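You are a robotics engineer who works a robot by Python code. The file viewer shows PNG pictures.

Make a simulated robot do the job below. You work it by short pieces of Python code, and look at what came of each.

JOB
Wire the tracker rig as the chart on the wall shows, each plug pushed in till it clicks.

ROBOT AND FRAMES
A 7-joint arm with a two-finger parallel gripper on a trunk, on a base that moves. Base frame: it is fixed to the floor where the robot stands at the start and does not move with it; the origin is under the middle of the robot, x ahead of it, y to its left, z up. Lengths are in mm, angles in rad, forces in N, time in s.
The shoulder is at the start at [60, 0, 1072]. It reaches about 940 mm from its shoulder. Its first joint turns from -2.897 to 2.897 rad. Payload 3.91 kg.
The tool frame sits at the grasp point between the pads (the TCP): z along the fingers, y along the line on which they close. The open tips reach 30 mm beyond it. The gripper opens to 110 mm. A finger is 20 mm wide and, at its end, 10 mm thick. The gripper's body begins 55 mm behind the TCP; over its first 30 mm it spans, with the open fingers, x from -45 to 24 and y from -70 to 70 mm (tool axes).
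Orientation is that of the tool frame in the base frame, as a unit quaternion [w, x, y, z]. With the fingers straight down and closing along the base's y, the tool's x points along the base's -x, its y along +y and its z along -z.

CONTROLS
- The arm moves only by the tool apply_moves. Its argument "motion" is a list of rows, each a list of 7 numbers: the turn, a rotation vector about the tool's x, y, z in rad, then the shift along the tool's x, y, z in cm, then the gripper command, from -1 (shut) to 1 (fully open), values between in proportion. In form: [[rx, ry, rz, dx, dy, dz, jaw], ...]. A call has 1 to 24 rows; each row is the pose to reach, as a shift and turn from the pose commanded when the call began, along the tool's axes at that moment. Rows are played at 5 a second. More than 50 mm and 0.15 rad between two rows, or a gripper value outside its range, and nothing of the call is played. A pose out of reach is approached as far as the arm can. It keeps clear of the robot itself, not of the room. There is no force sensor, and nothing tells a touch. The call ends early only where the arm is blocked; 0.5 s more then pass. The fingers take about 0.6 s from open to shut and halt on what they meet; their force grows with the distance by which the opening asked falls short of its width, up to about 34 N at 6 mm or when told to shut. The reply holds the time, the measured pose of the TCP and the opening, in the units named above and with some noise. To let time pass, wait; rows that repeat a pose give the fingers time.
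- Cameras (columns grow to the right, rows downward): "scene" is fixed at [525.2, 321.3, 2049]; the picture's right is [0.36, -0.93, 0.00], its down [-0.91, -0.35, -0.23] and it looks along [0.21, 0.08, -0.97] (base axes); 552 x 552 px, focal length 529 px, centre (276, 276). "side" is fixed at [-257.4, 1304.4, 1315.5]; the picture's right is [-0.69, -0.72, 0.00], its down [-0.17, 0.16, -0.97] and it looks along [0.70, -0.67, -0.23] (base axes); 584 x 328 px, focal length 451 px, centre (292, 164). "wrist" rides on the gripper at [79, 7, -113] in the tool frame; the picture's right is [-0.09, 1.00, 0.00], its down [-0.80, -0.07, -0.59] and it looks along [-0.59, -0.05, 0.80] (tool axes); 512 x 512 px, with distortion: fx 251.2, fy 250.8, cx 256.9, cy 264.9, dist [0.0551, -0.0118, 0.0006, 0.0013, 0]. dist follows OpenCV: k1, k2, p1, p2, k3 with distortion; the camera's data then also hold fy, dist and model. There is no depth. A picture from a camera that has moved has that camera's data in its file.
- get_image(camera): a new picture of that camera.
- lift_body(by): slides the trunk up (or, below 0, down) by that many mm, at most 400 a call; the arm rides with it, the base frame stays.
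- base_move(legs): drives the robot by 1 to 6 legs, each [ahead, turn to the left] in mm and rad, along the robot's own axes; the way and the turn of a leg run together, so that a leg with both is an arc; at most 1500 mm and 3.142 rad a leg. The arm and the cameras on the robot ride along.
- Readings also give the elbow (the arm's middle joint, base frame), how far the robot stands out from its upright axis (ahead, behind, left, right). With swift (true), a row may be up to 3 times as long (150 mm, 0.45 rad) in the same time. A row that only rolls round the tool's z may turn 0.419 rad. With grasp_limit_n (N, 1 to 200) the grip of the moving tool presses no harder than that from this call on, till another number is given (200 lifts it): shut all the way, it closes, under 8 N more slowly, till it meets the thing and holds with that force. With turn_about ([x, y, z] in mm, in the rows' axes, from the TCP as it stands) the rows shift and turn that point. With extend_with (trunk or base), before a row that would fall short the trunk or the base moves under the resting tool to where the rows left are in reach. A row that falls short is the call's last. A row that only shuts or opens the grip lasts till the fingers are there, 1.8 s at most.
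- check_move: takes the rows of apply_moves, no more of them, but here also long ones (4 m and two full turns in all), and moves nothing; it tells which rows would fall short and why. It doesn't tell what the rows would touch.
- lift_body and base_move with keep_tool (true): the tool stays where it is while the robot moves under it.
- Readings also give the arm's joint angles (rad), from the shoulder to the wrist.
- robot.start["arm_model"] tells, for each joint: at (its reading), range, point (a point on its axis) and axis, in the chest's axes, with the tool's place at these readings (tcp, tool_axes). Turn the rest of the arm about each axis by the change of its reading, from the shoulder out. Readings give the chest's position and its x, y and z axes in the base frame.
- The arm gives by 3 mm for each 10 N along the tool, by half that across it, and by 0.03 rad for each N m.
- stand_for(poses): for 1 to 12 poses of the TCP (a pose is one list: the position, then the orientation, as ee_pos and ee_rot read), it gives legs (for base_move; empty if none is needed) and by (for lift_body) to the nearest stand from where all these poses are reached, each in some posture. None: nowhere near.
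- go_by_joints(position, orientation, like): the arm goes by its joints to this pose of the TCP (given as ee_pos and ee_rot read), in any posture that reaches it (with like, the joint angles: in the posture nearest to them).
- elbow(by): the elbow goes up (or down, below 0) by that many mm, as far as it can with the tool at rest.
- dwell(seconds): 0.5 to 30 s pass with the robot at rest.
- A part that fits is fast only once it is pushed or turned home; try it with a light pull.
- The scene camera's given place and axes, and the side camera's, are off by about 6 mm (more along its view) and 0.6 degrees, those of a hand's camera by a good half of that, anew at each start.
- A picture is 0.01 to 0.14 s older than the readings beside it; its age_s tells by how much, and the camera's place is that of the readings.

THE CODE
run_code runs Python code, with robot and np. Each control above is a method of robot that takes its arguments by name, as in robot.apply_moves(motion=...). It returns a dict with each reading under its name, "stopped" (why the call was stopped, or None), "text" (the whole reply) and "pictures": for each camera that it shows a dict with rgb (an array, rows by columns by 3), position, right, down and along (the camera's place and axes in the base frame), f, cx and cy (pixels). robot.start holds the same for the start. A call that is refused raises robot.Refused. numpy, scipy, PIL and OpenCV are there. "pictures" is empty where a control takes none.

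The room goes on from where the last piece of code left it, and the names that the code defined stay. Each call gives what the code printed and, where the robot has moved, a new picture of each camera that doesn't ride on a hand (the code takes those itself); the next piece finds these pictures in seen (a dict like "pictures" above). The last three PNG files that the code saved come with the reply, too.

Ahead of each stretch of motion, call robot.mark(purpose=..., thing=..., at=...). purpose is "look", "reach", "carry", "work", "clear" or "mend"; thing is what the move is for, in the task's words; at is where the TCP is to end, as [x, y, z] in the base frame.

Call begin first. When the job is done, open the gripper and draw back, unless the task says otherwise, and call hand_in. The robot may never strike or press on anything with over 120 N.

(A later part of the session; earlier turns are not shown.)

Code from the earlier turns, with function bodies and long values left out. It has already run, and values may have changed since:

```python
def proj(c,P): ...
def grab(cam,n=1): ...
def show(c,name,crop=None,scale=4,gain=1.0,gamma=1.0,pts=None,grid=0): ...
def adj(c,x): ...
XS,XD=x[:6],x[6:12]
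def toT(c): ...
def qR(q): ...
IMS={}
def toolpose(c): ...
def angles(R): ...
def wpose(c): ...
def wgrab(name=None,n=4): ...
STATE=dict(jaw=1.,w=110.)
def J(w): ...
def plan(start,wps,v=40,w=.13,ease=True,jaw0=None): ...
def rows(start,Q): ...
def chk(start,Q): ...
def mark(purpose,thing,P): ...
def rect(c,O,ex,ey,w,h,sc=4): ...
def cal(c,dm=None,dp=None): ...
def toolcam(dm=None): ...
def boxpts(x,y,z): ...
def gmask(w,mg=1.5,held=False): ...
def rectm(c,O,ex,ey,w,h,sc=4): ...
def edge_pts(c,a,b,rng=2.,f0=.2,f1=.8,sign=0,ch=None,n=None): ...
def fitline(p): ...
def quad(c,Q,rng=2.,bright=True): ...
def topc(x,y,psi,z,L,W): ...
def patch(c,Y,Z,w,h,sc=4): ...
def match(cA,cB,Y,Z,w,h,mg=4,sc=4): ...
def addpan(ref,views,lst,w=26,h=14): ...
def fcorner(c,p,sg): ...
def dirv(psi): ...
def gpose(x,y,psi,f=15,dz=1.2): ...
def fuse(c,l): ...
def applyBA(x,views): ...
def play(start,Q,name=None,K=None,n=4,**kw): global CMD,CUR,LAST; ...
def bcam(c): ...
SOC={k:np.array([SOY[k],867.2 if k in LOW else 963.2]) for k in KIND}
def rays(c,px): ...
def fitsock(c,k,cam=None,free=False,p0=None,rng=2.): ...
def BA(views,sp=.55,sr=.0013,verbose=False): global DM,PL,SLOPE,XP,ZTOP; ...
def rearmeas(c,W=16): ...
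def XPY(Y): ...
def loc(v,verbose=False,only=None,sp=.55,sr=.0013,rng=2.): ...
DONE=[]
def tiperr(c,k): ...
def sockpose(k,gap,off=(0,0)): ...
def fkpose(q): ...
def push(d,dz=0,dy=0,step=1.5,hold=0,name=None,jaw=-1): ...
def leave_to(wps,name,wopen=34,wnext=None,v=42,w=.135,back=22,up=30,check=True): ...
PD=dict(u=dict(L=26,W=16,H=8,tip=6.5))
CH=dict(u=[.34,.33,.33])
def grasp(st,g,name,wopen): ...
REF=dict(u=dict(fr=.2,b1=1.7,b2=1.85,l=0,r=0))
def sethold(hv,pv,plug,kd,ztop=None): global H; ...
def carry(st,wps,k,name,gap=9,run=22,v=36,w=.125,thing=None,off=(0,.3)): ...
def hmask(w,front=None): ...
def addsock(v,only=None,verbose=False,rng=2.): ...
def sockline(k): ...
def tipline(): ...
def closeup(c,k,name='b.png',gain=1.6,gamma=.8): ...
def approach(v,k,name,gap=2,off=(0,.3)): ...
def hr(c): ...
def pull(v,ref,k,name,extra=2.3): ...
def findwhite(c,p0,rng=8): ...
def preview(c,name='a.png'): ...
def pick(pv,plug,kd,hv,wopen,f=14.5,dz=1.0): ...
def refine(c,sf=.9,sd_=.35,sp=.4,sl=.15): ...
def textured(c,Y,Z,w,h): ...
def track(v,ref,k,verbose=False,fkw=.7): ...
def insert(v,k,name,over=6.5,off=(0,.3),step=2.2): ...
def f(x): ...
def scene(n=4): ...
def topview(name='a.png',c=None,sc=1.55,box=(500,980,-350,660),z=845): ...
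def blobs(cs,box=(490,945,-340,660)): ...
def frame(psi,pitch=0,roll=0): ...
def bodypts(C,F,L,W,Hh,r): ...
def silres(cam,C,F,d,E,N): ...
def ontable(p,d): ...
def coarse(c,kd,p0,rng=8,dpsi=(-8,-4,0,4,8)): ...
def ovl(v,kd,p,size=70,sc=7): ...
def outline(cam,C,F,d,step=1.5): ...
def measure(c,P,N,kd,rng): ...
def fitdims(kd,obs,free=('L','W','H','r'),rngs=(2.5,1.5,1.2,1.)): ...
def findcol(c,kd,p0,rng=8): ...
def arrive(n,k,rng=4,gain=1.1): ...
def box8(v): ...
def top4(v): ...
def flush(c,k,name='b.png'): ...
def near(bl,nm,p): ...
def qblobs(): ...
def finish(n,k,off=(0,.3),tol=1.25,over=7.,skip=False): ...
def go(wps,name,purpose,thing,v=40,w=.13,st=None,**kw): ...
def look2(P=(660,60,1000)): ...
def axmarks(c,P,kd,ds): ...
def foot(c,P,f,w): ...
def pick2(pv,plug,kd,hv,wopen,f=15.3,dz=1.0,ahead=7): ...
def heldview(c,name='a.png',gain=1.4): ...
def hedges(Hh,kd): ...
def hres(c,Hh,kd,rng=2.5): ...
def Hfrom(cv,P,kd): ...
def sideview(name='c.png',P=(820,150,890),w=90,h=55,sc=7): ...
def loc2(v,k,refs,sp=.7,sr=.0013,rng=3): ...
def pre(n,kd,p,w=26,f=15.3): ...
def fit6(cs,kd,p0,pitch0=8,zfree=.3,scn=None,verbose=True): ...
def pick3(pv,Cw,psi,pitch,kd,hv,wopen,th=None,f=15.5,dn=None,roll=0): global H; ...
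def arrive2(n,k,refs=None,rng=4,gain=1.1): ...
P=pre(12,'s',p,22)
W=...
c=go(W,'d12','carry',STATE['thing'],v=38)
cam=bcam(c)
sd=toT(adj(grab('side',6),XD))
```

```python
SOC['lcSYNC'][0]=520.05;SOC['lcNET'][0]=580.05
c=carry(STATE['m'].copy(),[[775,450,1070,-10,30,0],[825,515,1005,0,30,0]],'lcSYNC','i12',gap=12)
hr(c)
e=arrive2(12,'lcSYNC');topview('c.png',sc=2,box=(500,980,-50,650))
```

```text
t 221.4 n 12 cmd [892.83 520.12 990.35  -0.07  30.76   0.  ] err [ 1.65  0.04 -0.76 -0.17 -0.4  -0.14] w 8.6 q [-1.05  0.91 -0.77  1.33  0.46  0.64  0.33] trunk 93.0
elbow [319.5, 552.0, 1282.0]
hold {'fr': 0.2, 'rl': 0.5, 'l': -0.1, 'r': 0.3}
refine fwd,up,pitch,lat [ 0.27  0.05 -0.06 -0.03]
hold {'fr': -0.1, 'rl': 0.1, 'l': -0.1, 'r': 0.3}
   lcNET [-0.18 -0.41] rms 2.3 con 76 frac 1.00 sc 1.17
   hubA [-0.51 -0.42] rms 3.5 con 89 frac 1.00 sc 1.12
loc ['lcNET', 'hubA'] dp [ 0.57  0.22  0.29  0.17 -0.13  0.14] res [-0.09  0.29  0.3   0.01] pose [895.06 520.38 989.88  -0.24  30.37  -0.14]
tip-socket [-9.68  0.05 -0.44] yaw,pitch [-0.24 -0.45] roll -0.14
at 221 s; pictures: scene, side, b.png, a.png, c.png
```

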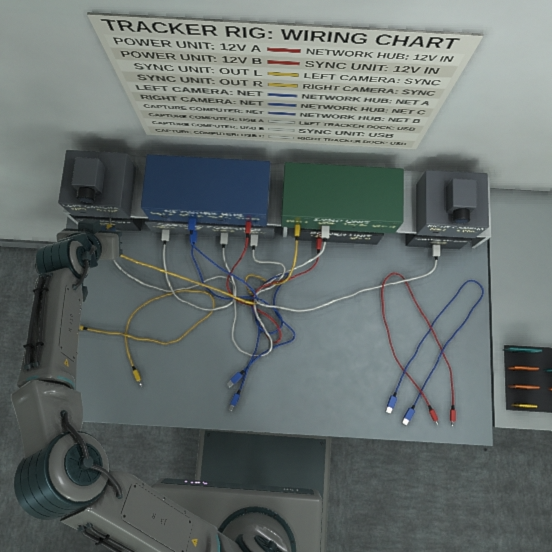

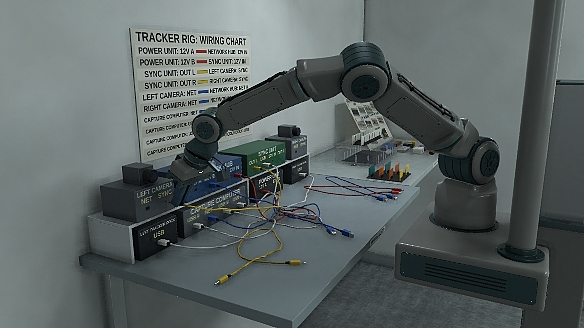

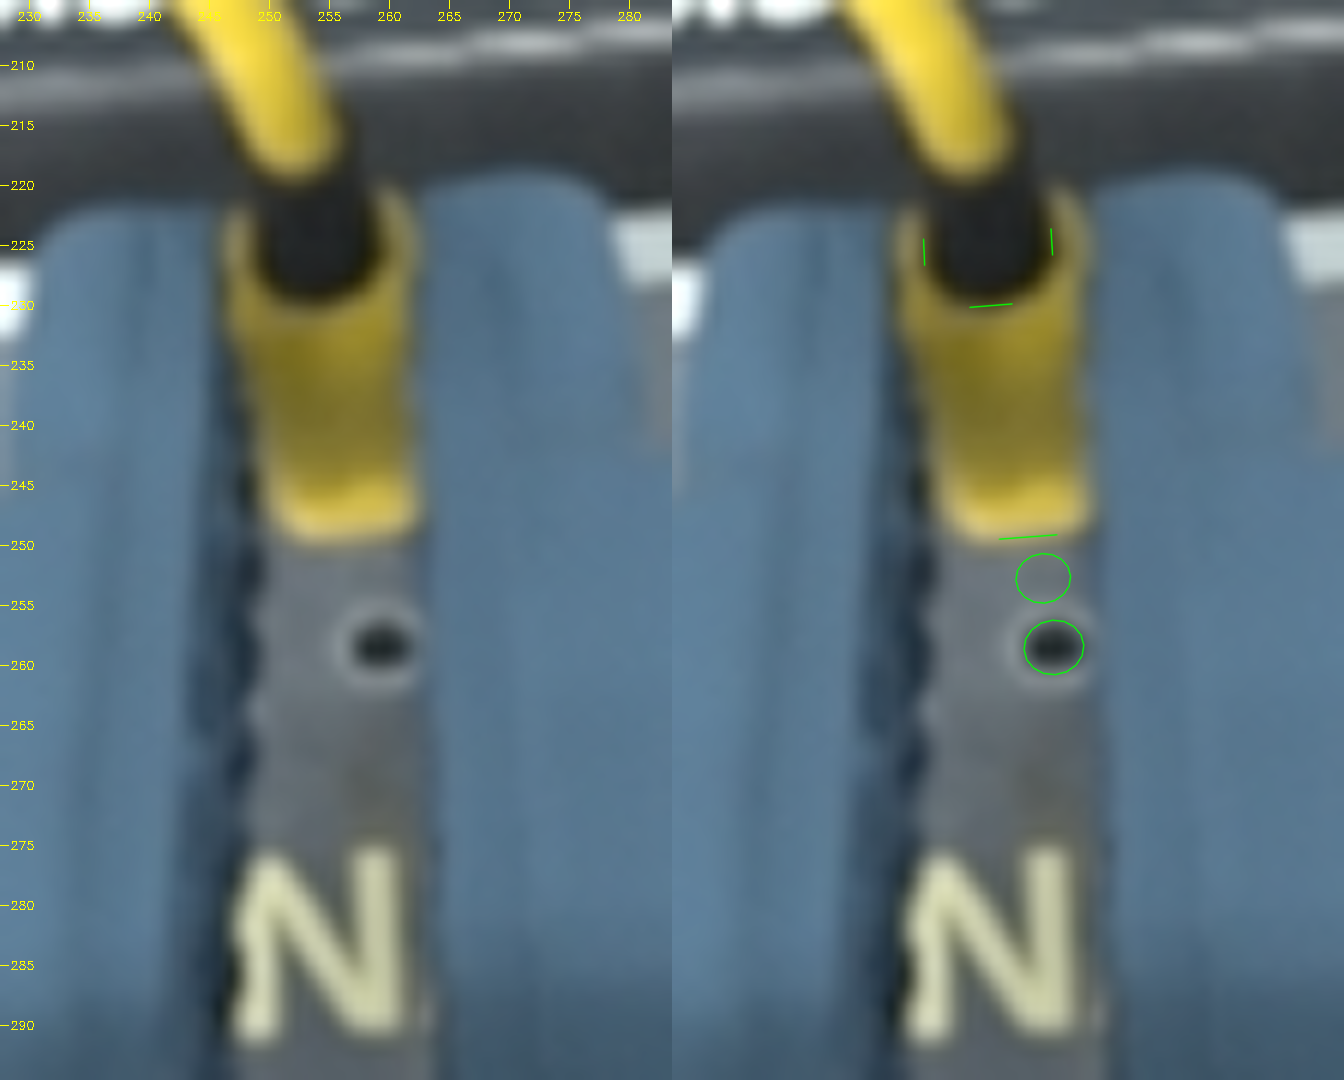

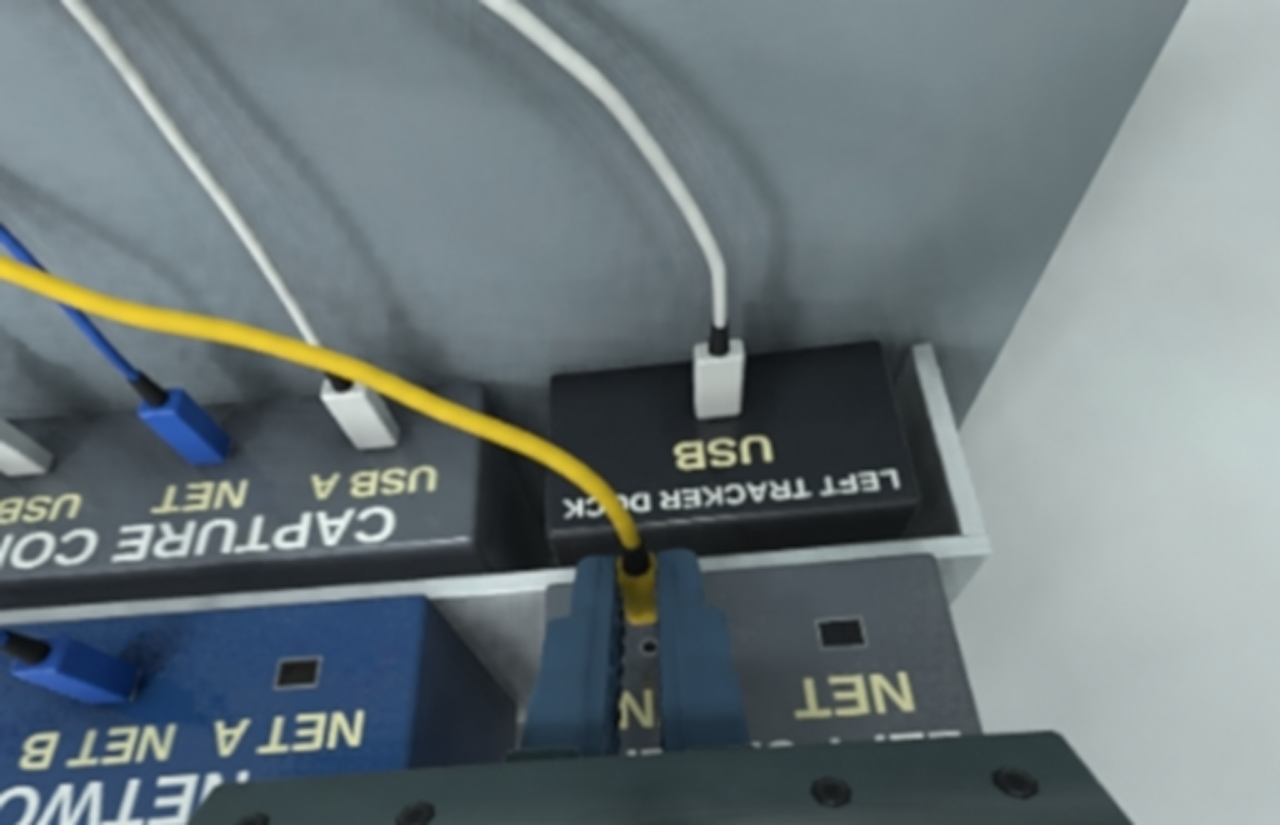

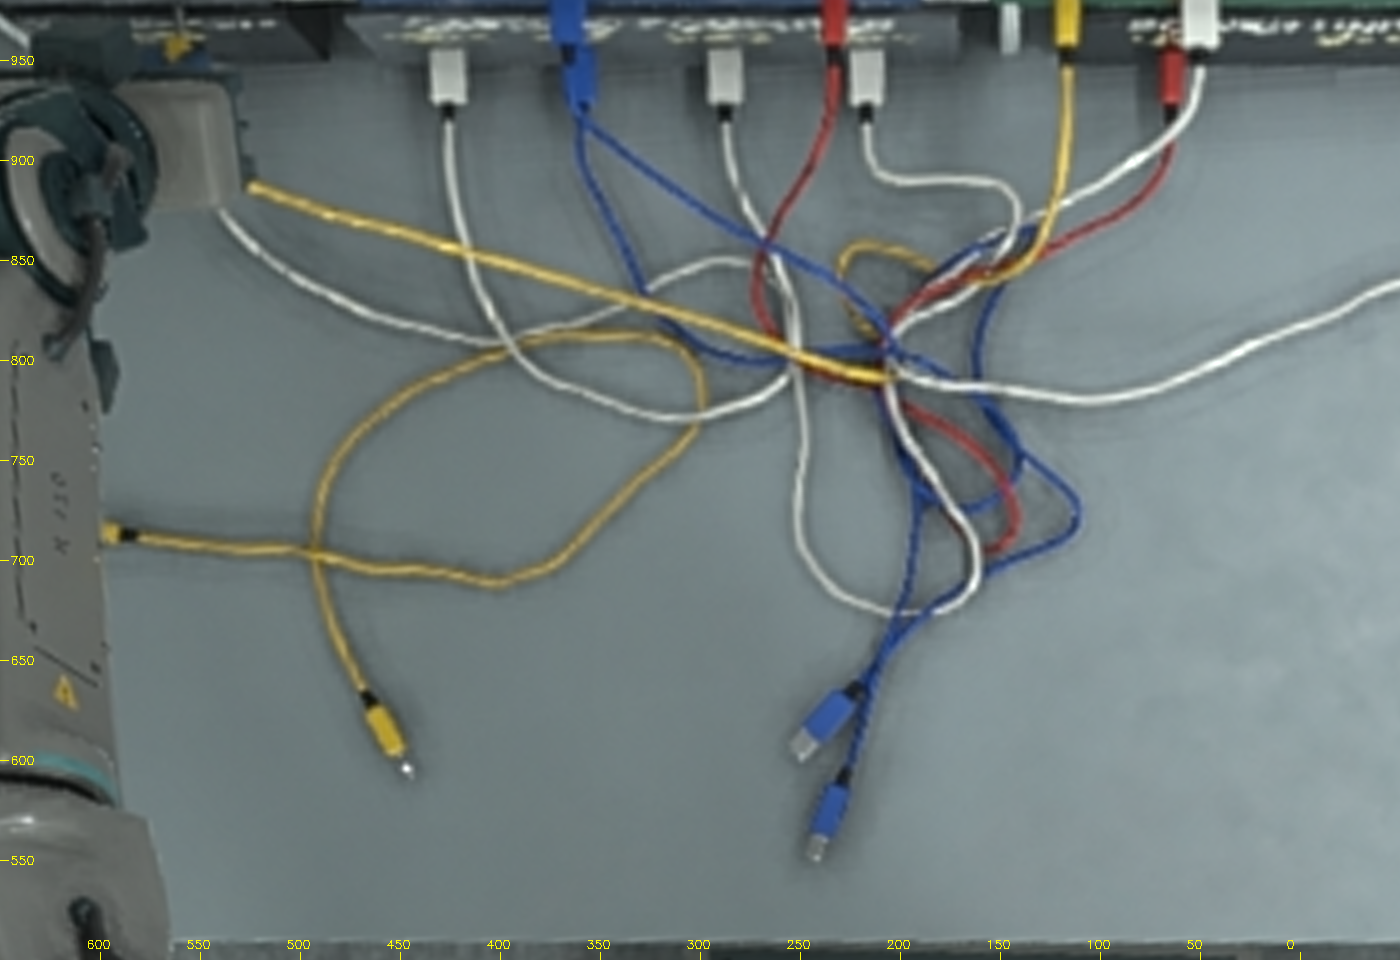

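```python
REFH=dict(REF['s']);REFI=dict(fr=.2,rl=-.5,l=-.6,r=.3)
REF['s']=REFI;refine(c,sp=2.);tiperr(c,'lcSYNC');print(sockpose('lcSYNC',3))
finish(12,'lcSYNC',off=(0.2,.3));REF['s']=REFH
```

```text
refine fwd,up,pitch,lat [ 0.04  0.01 -1.49 -0.01]
hold {'fr': -0.0, 'rl': 0.1, 'l': 0.0, 'r': 0.0}
tip-socket [-9.65  0.03 -1.13] yaw,pitch [-0.24 -1.95] roll -0.14
[900.82 520.15 989.52  -0.07  32.32   0.  ]
t 222.4 n 3 cmd [900.82 520.35 989.82  -0.07  32.32   0.  ] err [-1.7  -1.11 -0.53 -0.22  0.52 -0.06] w 8.6 q [-1.06  0.92 -0.78  1.35  0.46  0.58  0.34] trunk 93.0
track n 8 centre 0 dp [0.37 0.23 0.27] maxres 0.7 pose [899.5  519.47 989.56  -0.2   32.86  -0.05]
tip-socket [-4.09 -0.81  0.46] yaw,pitch [-0.2   0.54] roll -0.05
t 225.3 n 12 cmd [924.82 520.35 989.82  -0.07  32.32   0.  ] err [-6.84  0.39 -0.06  0.24 -1.17  0.03] w 8.6 q [-1.    0.96 -0.77  1.24  0.5   0.66  0.3 ] trunk 93.0
track n 8 centre 0 dp [ 0.17 -0.7   0.46] maxres 0.5 pose [918.15 520.04 990.22   0.19  31.17   0.02]
tip-socket [13.81  0.1  -0.18] yaw,pitch [ 0.19 -1.14] roll 0.02
hold {'fr': 0.1, 'rl': 0.0, 'l': 0.1, 'r': 0.0}
depth measure 13.43 of 14.0
not home
at 225 s; pictures: scene, side, b.png
```

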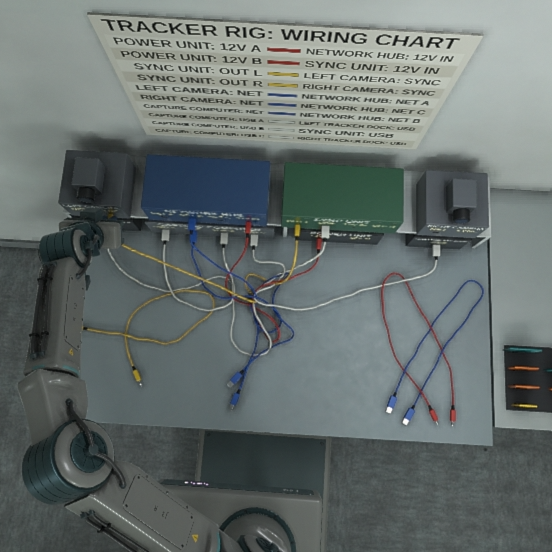

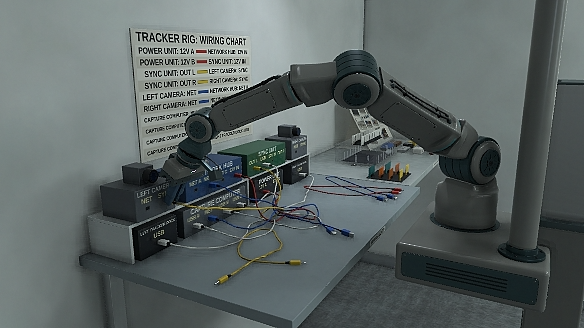

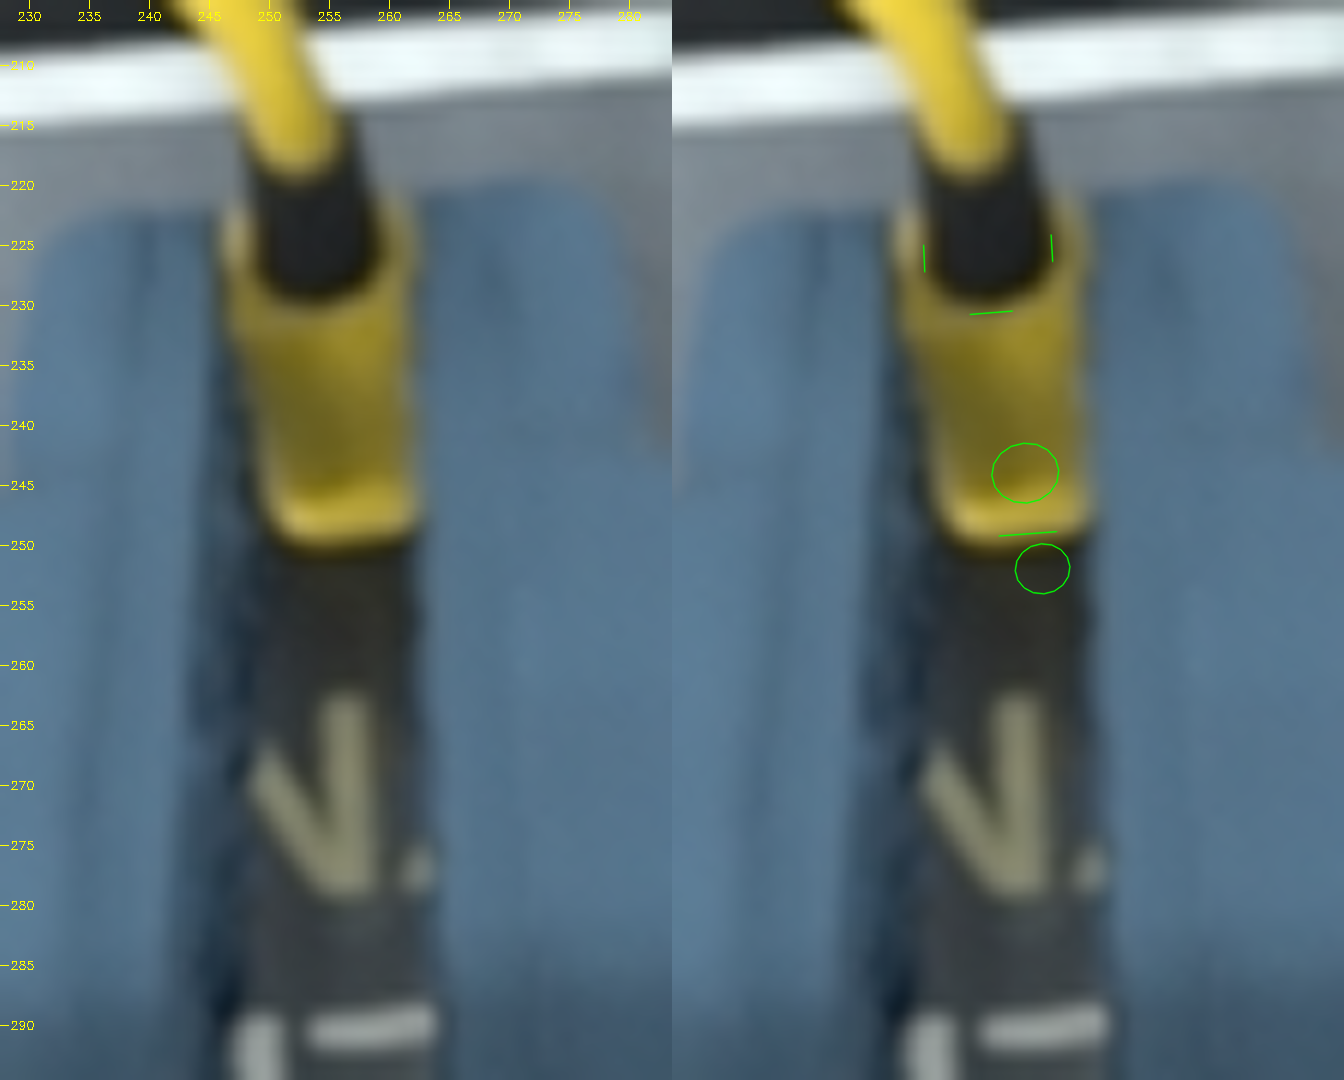

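```python
REF['s']=REFI
e2=pull('l12','i12','lcSYNC','n12');print(e2[0]+e2[2]/.47);REF['s']=REFH
if e2[0]+e2[2]/.47>13.: DONE.append('lcSYNC')
print(DONE)
topview('a.png',sc=3.4,box=(520,930,60,480));sideview('b.png',(780,220,880),w=70,h=45,sc=9)
bl=blobs(scene())
```

```text
t 226.3 n 3 cmd [915.35 520.35 989.82  -0.07  32.32   0.  ] err [ 1.72  0.39 -0.74  0.21 -0.24  0.19] w 8.6 q [-1.02  0.95 -0.78  1.27  0.5   0.63  0.3 ] trunk 93.0
track n 8 centre 0 dp [ 0.53 -0.8   0.55] maxres 1.1 pose [917.61 519.94 989.63   0.21  32.15   0.2 ]
tip-socket [13.71  0.09 -0.02] yaw,pitch [ 0.21 -0.16] roll 0.20
hold {'fr': 0.1, 'rl': 0.0, 'l': 0.0, 'r': 0.0}
13.67205207198589
['ccB', 'rdUSB', 'ccC', 'pwA', 'syUSB', 'hub12', 'ldUSB', 'ccA', 'syL', 'ccNET', 'hubB', 'lcSYNC']
red [936.8  64.2] axis 177 area 189
red [615. 457.] axis 30 area 213
red [ 567.9 -244.5] axis 178 area 282
red [ 566.2 -202.1] axis 27 area 274
yel [614.9 456.9] axis 30 area 251
blue [935.8 360. ] axis 177 area 284
blue [622.5 235.6] axis 139 area 323
blue [ 589.6 -111.4] axis 160 area 341
blue [576.7 234.8] axis 161 area 264
blue [ 565.7 -149.8] axis 150 area 337
white [ 934.8 -211.8] axis 103 area 175
white [ 571.7 -104.8] axis 165 area 126
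at 226 s; pictures: scene, side, a.png, b.png
```

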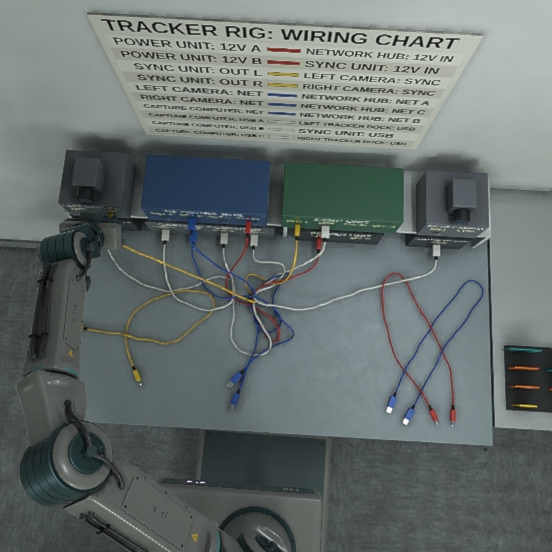

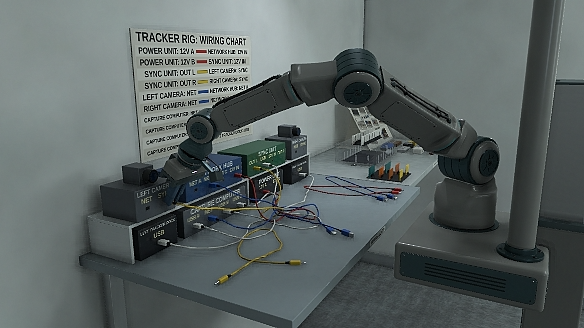

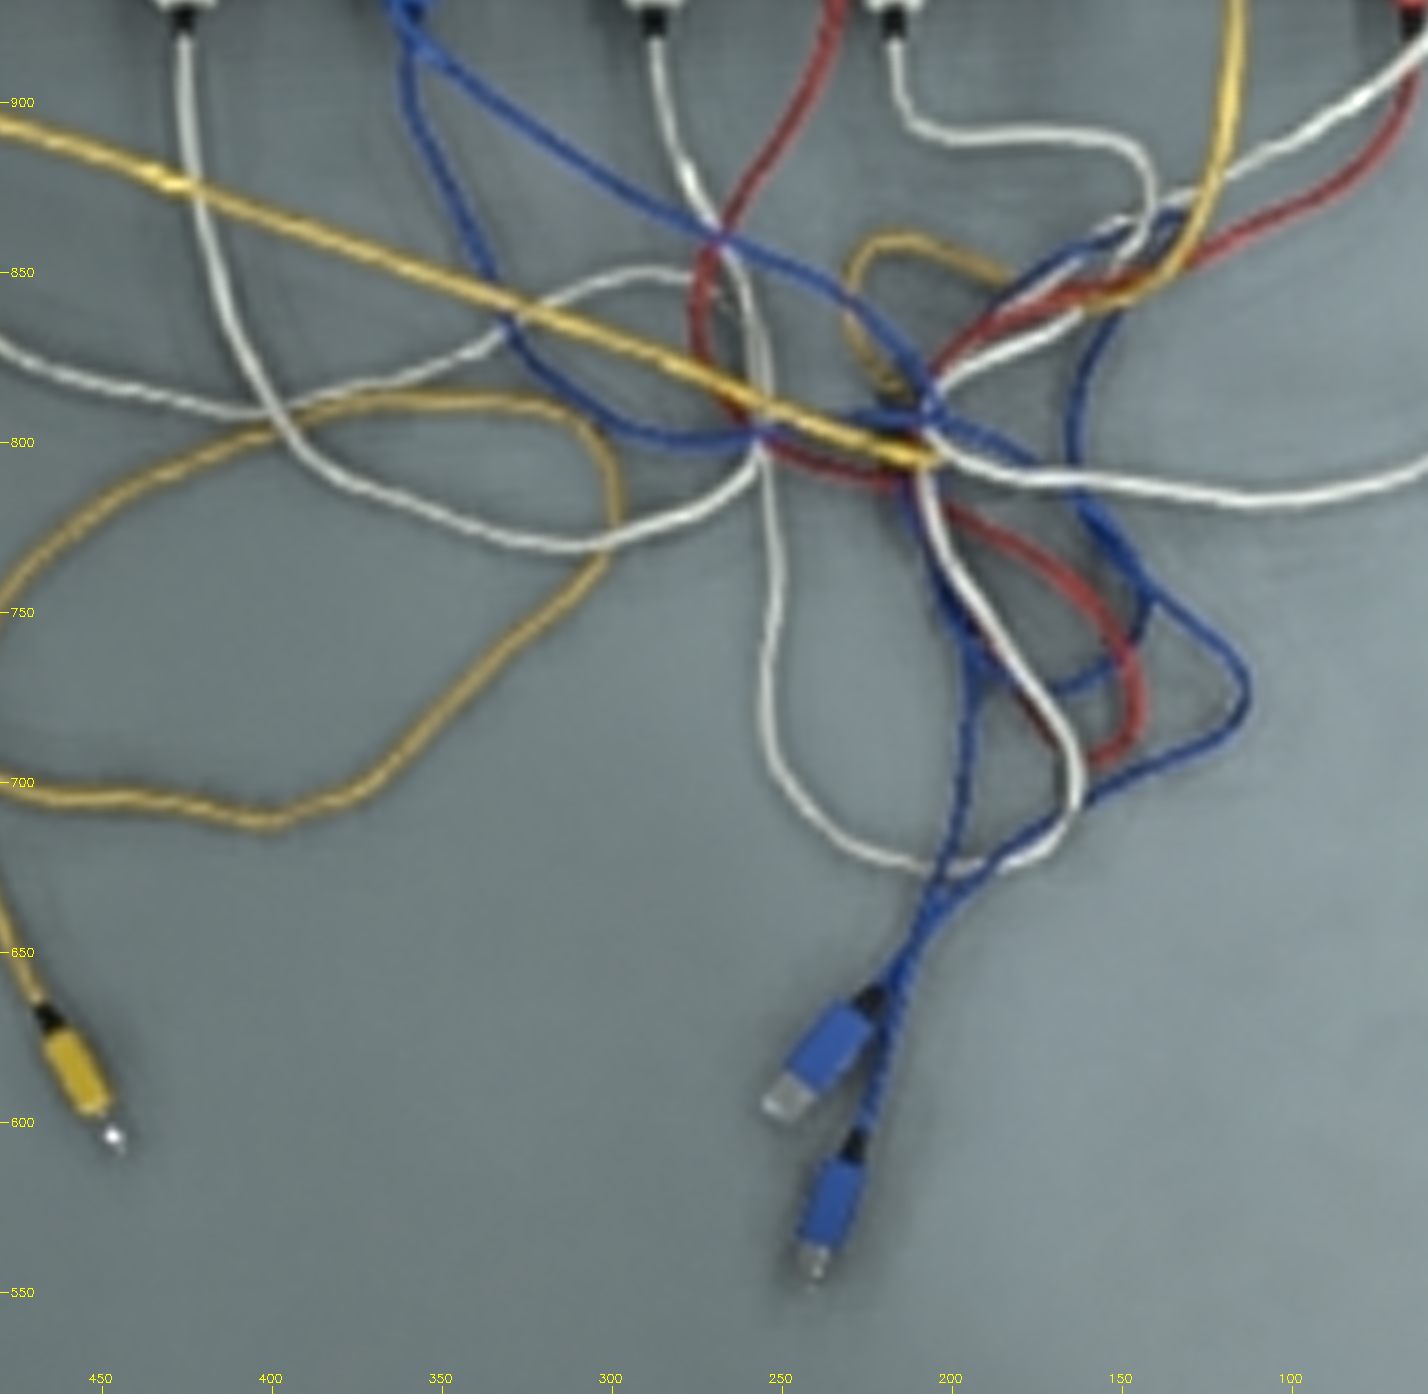

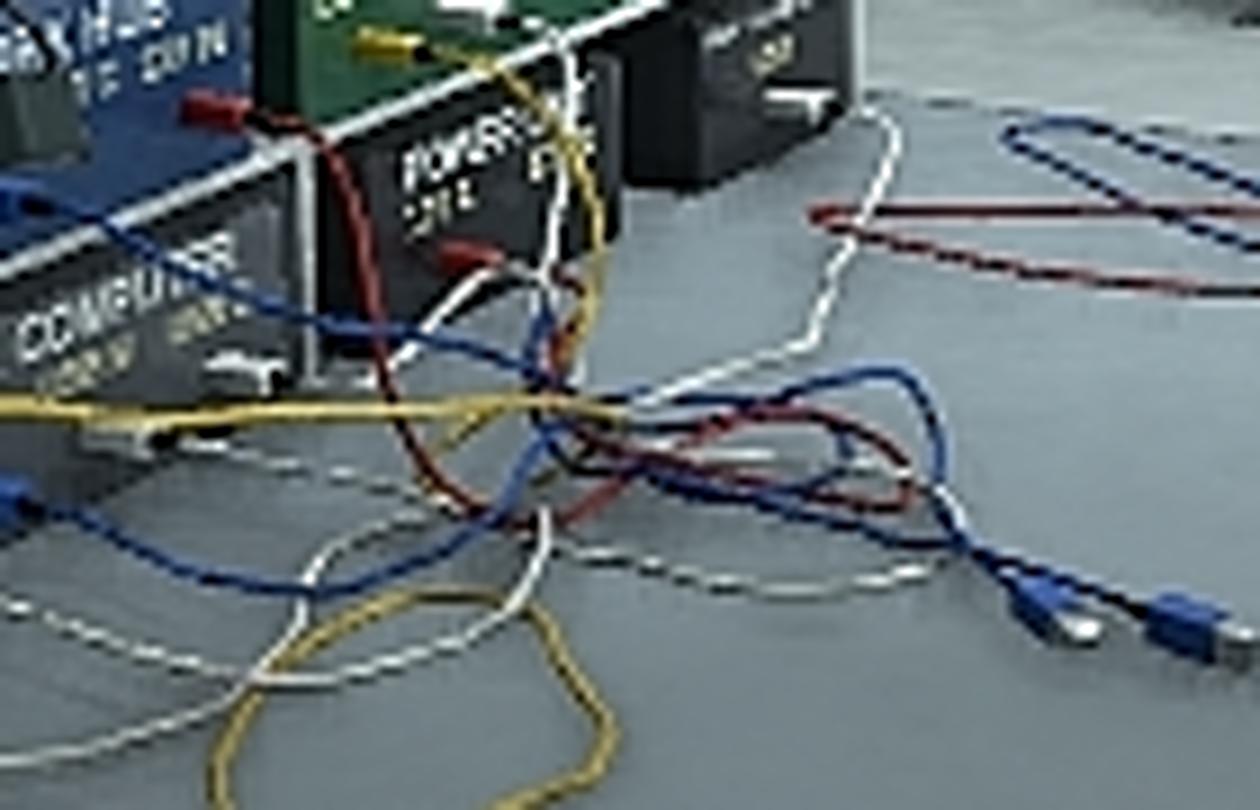

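```python
cs=scene(10);topview('a.png',c=cs,sc=9,box=(540,660,180,290));sideview('b.png',(595,238,848),w=28,h=18,sc=20)
st=CMD.copy()
for nm,xy,ps_ in(('B1a',(577,235),161),('B1b',(622,236),139)):
  for psi in(ps_,ps_-360):
    g=gpose(*xy,psi,dz=40);g0=gpose(*xy,psi,dz=1)
    Q=plan(st,[[800,480,1060,psi*.15,30,0],[660,300,1040,psi*.7,30,0],g+[0,0,40,0,0,0],g,g0])
    print(nm,psi,chk(st,Q))
```

```text
B1a 161 every row is in reach
B1a -199 would fall short: row 20 (row 20: joint 4 at its end (1 is at the shoulder); short by 11.0 mm and 3.613 rad; another posture of the arm reaches the last pose; with extend_with the robot looks for a place from which the rows are in reach)
B1b 139 every row is in reach
B1b -221 every row is in reach
at 226 s; pictures: scene, side, a.png, b.png
```

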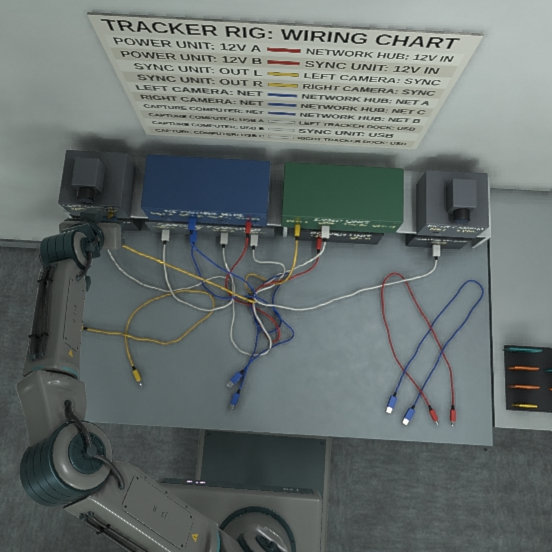

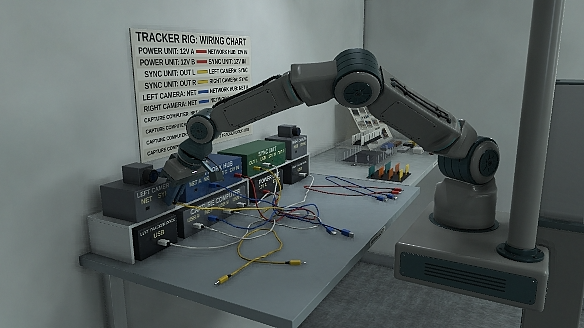

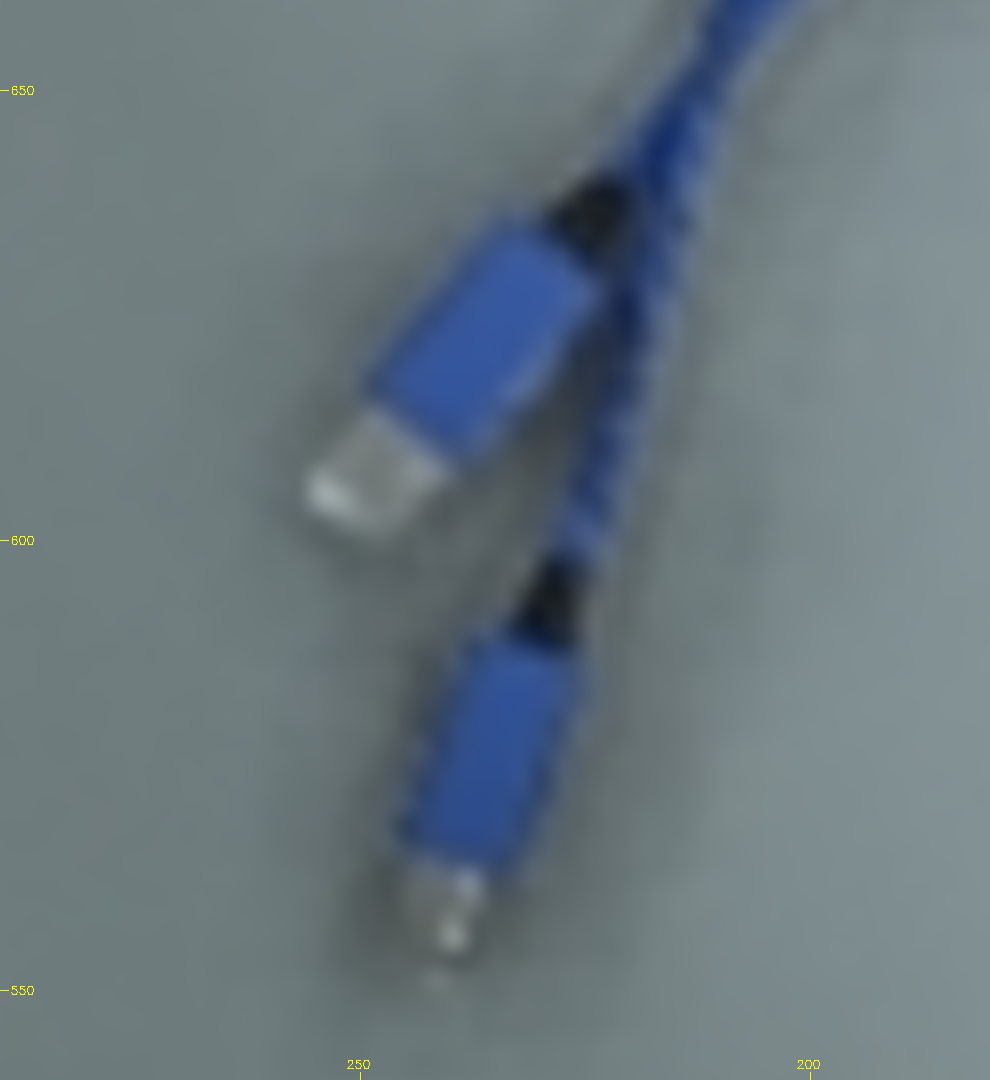

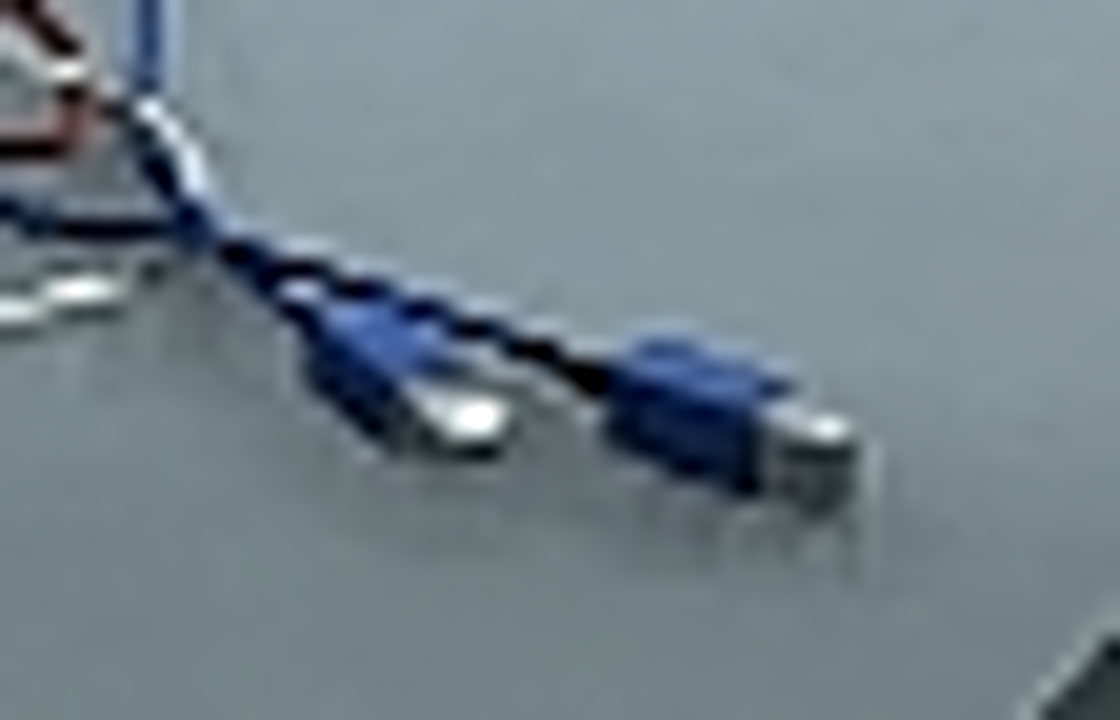

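```python
p=np.array([576.7,234.8,161.])
g=gpose(*p,f=14,dz=42)
STATE.update(next='blue plug',sock=None)
c=leave_to([[800,480,1070,22,30,0],[665,310,1050,105,30,0],g+[0,0,55,-6,0,0],g],'p13',wopen=28,wnext=30,v=45,w=.145)
print(LAST['elbow'])
c['bpose']=c['pose'].copy()
show(c,'a.png',(0,0,512,320),2.5,gain=1.2);show(c,'b.png',(200,100,320,230),8,gain=1.3)
```

```text
t 231.9 n 23 cmd [589.94 230.24 913.8  161.    30.     0.  ] err [ 0.39 -1.74  0.97  0.19  0.27 -0.21] w 29.7 q [-0.08  0.49 -0.    2.19  0.24  0.96 -2.94] trunk 93.0
[420.3, 326.3, 1390.3]
at 232 s; pictures: scene, side, a.png, b.png
```

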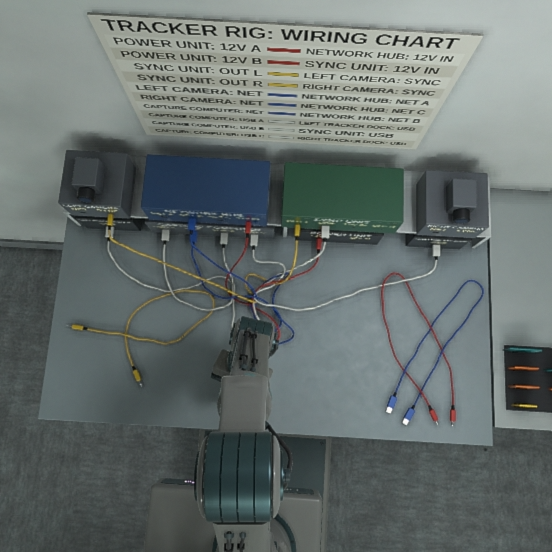

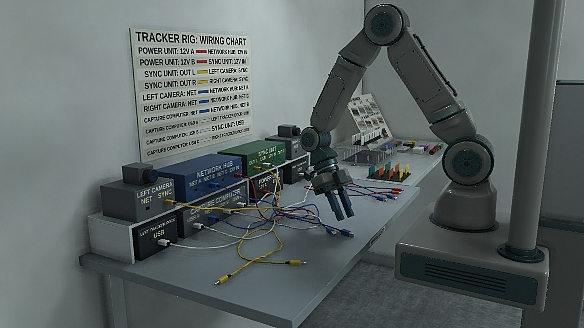

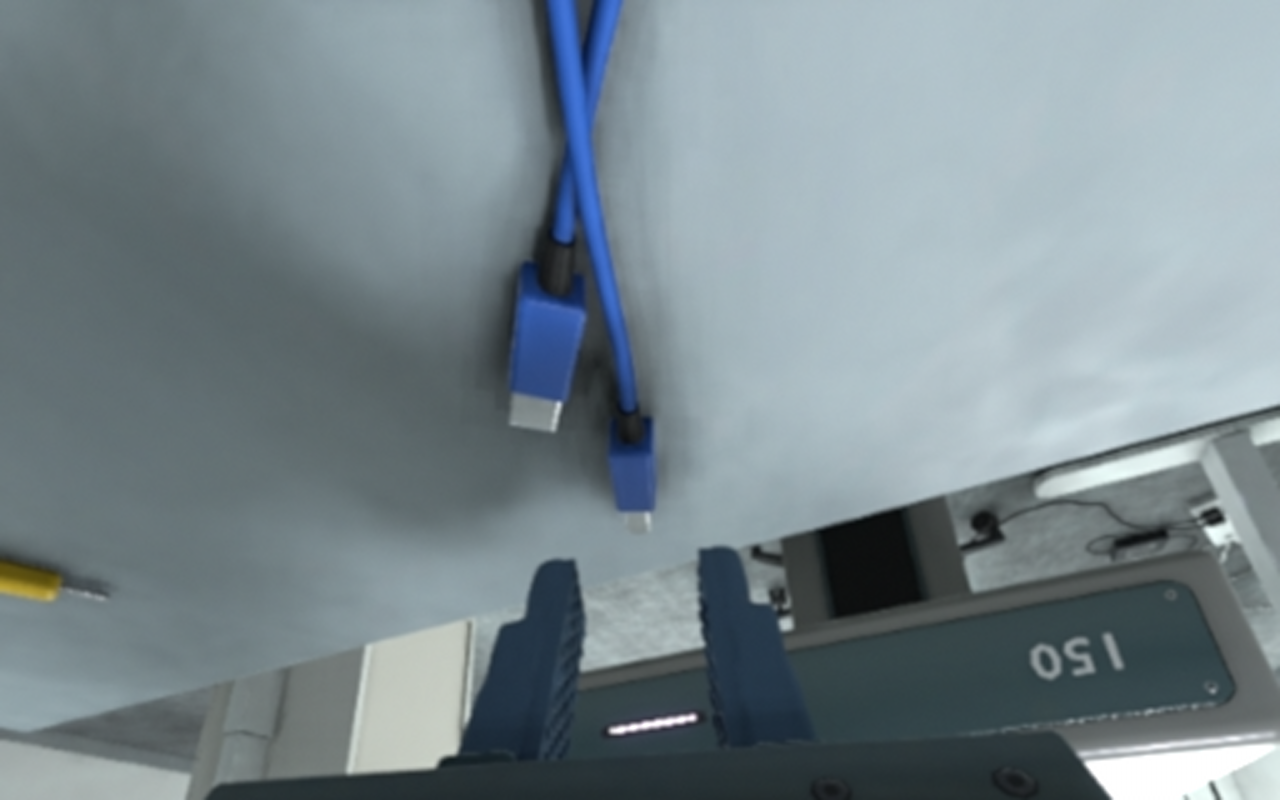

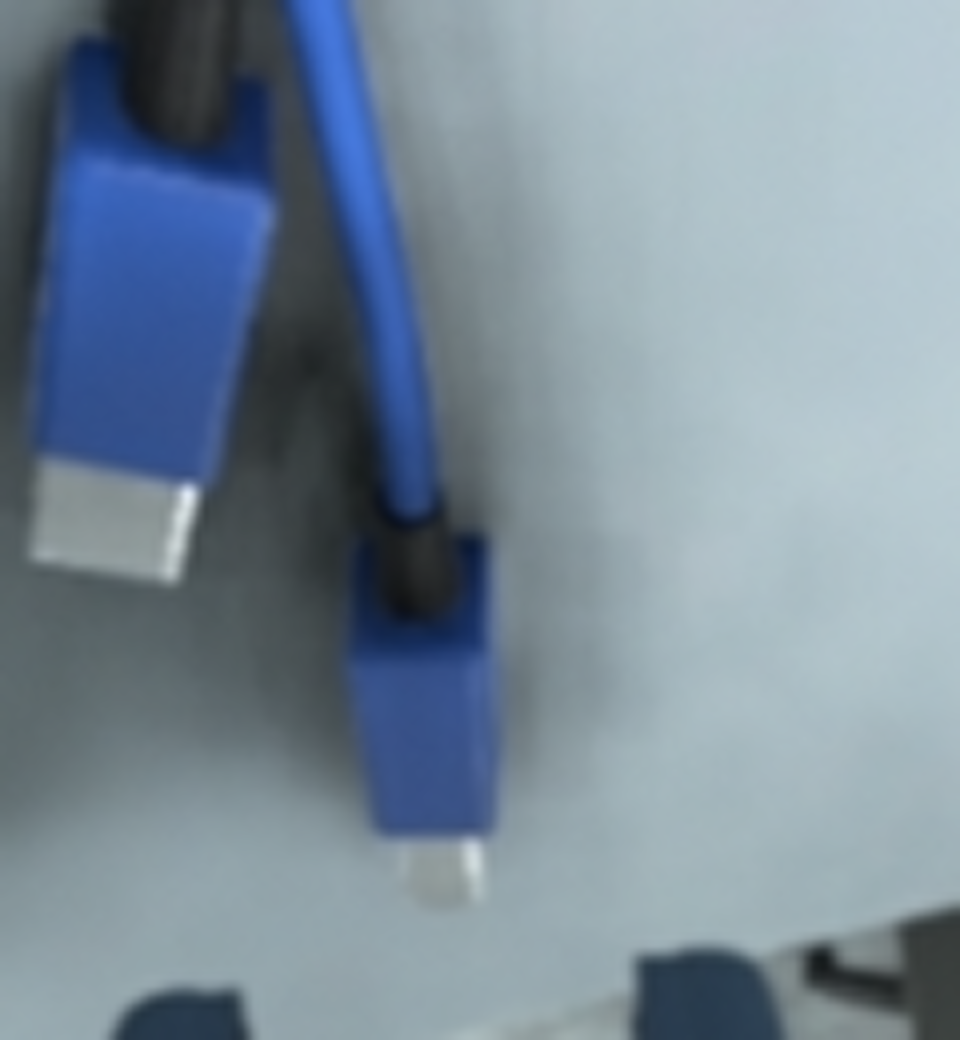

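```python
PD['m']=dict(PD['n'],W=11.6,H=13.8,tw=(8,11.8));CH['m']=CH['n']
Pm=findcol(c,'m',p);o1=list(c['ovl'])
print(findcol(c,'n',(622.5,235.6,139)))
v6,C6,F6=fit6([c],'n',(622.5,235.6,139),-5,.3);o2=c['ovl']
print(fit6([c],'m',Pm,0,.3)[0])
show(c,'b.png',(190,90,320,230),8,gain=1.3,pts=o1+o2+foot(c,Pm,11,30))
print(robot.start['arm_model'] if False else [j['range'] for j in robot.start['arm_model']['joints']] if isinstance(robot.start['arm_model'],dict) and 'joints' in robot.start['arm_model'] else robot.start['arm_model'])
```

```text
m plug [574.87 234.29 161.49] rms 0.44 n 59
n plug [621.31 235.34 140.69] rms 0.29 n 88
[621.31 235.34 140.69]
fit6 x,y,psi,pitch,roll,lift [620.97 235.55 140.53  -0.08  -1.27  -0.61] C [620.97 235.55 846.13] rms 0.28
fit6 x,y,psi,pitch,roll,lift [575.43 233.96 159.71  -2.62   4.11  -0.01] C [575.43 233.96 848.53] rms 0.29
[575.43 233.96 159.71  -2.62   4.11  -0.01]
{'at': [0.30526, 0.10297, 0.11292, 1.78076, -0.01239, 1.25838, -0.18867], 'range': [[-2.86234, 2.86234], [-1.46608, 2.05949], [-2.56563, 2.56563], [0.03491, 2.56563], [-2.86234, 2.86234], [-2.00713, 2.00713], [-3.00197, 3.00197]], 'point': [[60.0, 0.0, -159.9], [60.0, -0.1, 0.1], [71.1, -3.6, 113.5], [134.1, -19.0, 374.2], [250.1, -41.6, 375.8], [472.6, -84.2, 302.7], [472.6, -84.2, 232.7]], 'axis': [[0.0, 0.0001, -1.0], [0.3006, 0.9538, 0.0001], [0.0979, -0.0309, 0.9947], [0.1917, 0.9814, 0.0116], [0.9347, -0.1789, -0.3071], [0.188, 0.9822, -0.0002], [0.0002, -0.0002, -1.0]], 'slides': [False, False, False, False, False, False, False], 'tcp': [472.6, -84.3, 97.7], 'tool_axes': [[-1.0, 0.0004, -0.0002], [0.0004, 1.0, -0.0002], [0.0002, -0.0002, -1.0]]}
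at 232 s; pictures: b.png
```

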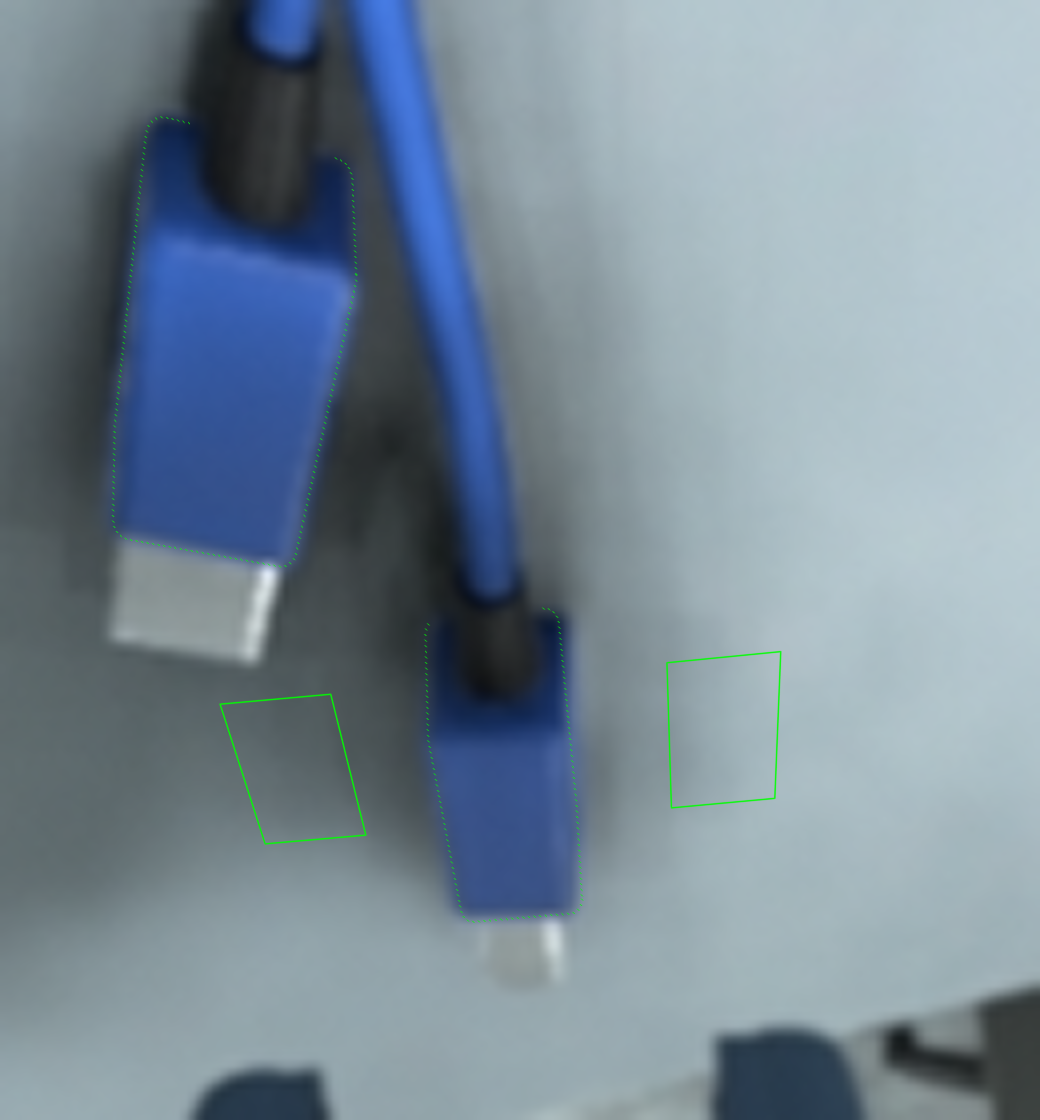

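```python
psi=160.;nL=np.array([np.sin(np.radians(psi)),-np.cos(np.radians(psi)),0,0,0,0]);zz=np.array([0,0,1,0,0,0.])
b=gpose(575.4,234.,psi,f=11.5,dz=8);jo=J(30)
st=c['bpose'].copy();st[3]=psi+(st[3]-psi+180)%360-180
Q=[st+(b+4*nL-st)*t for t in(.4,.8,1.)]+[b+8.5*nL+.3*zz,b+13*nL+2*zz,b+17.5*nL+3.6*zz,b+22*nL+4.8*zz,b+25*nL+6*zz,b+24*nL+12*zz,gpose(575.4,234.,psi,f=15,dz=22)+16*nL,gpose(575.4,234.,psi,f=15,dz=26)+13*nL]
Q=np.array([np.r_[q,jo] for q in Q]);print(chk(st,Q))
mark('work','blue plug, tipped flat',Q[-1])
c=play(st,Q,'q13');c['bpose']=c['pose'].copy()
show(c,'b.png',(190,100,330,250),7,gain=1.3)
```

```text
every row is in reach
t 234.5 n 11 cmd [593.94 241.09 897.8  160.    30.     0.  ] err [-0.82  1.9  -0.58  0.2  -0.04  0.28] w 29.7 q [ 0.07  0.55  0.21  2.18  0.15  0.9  -2.79] trunk 93.0
at 234 s; pictures: scene, side, b.png
```

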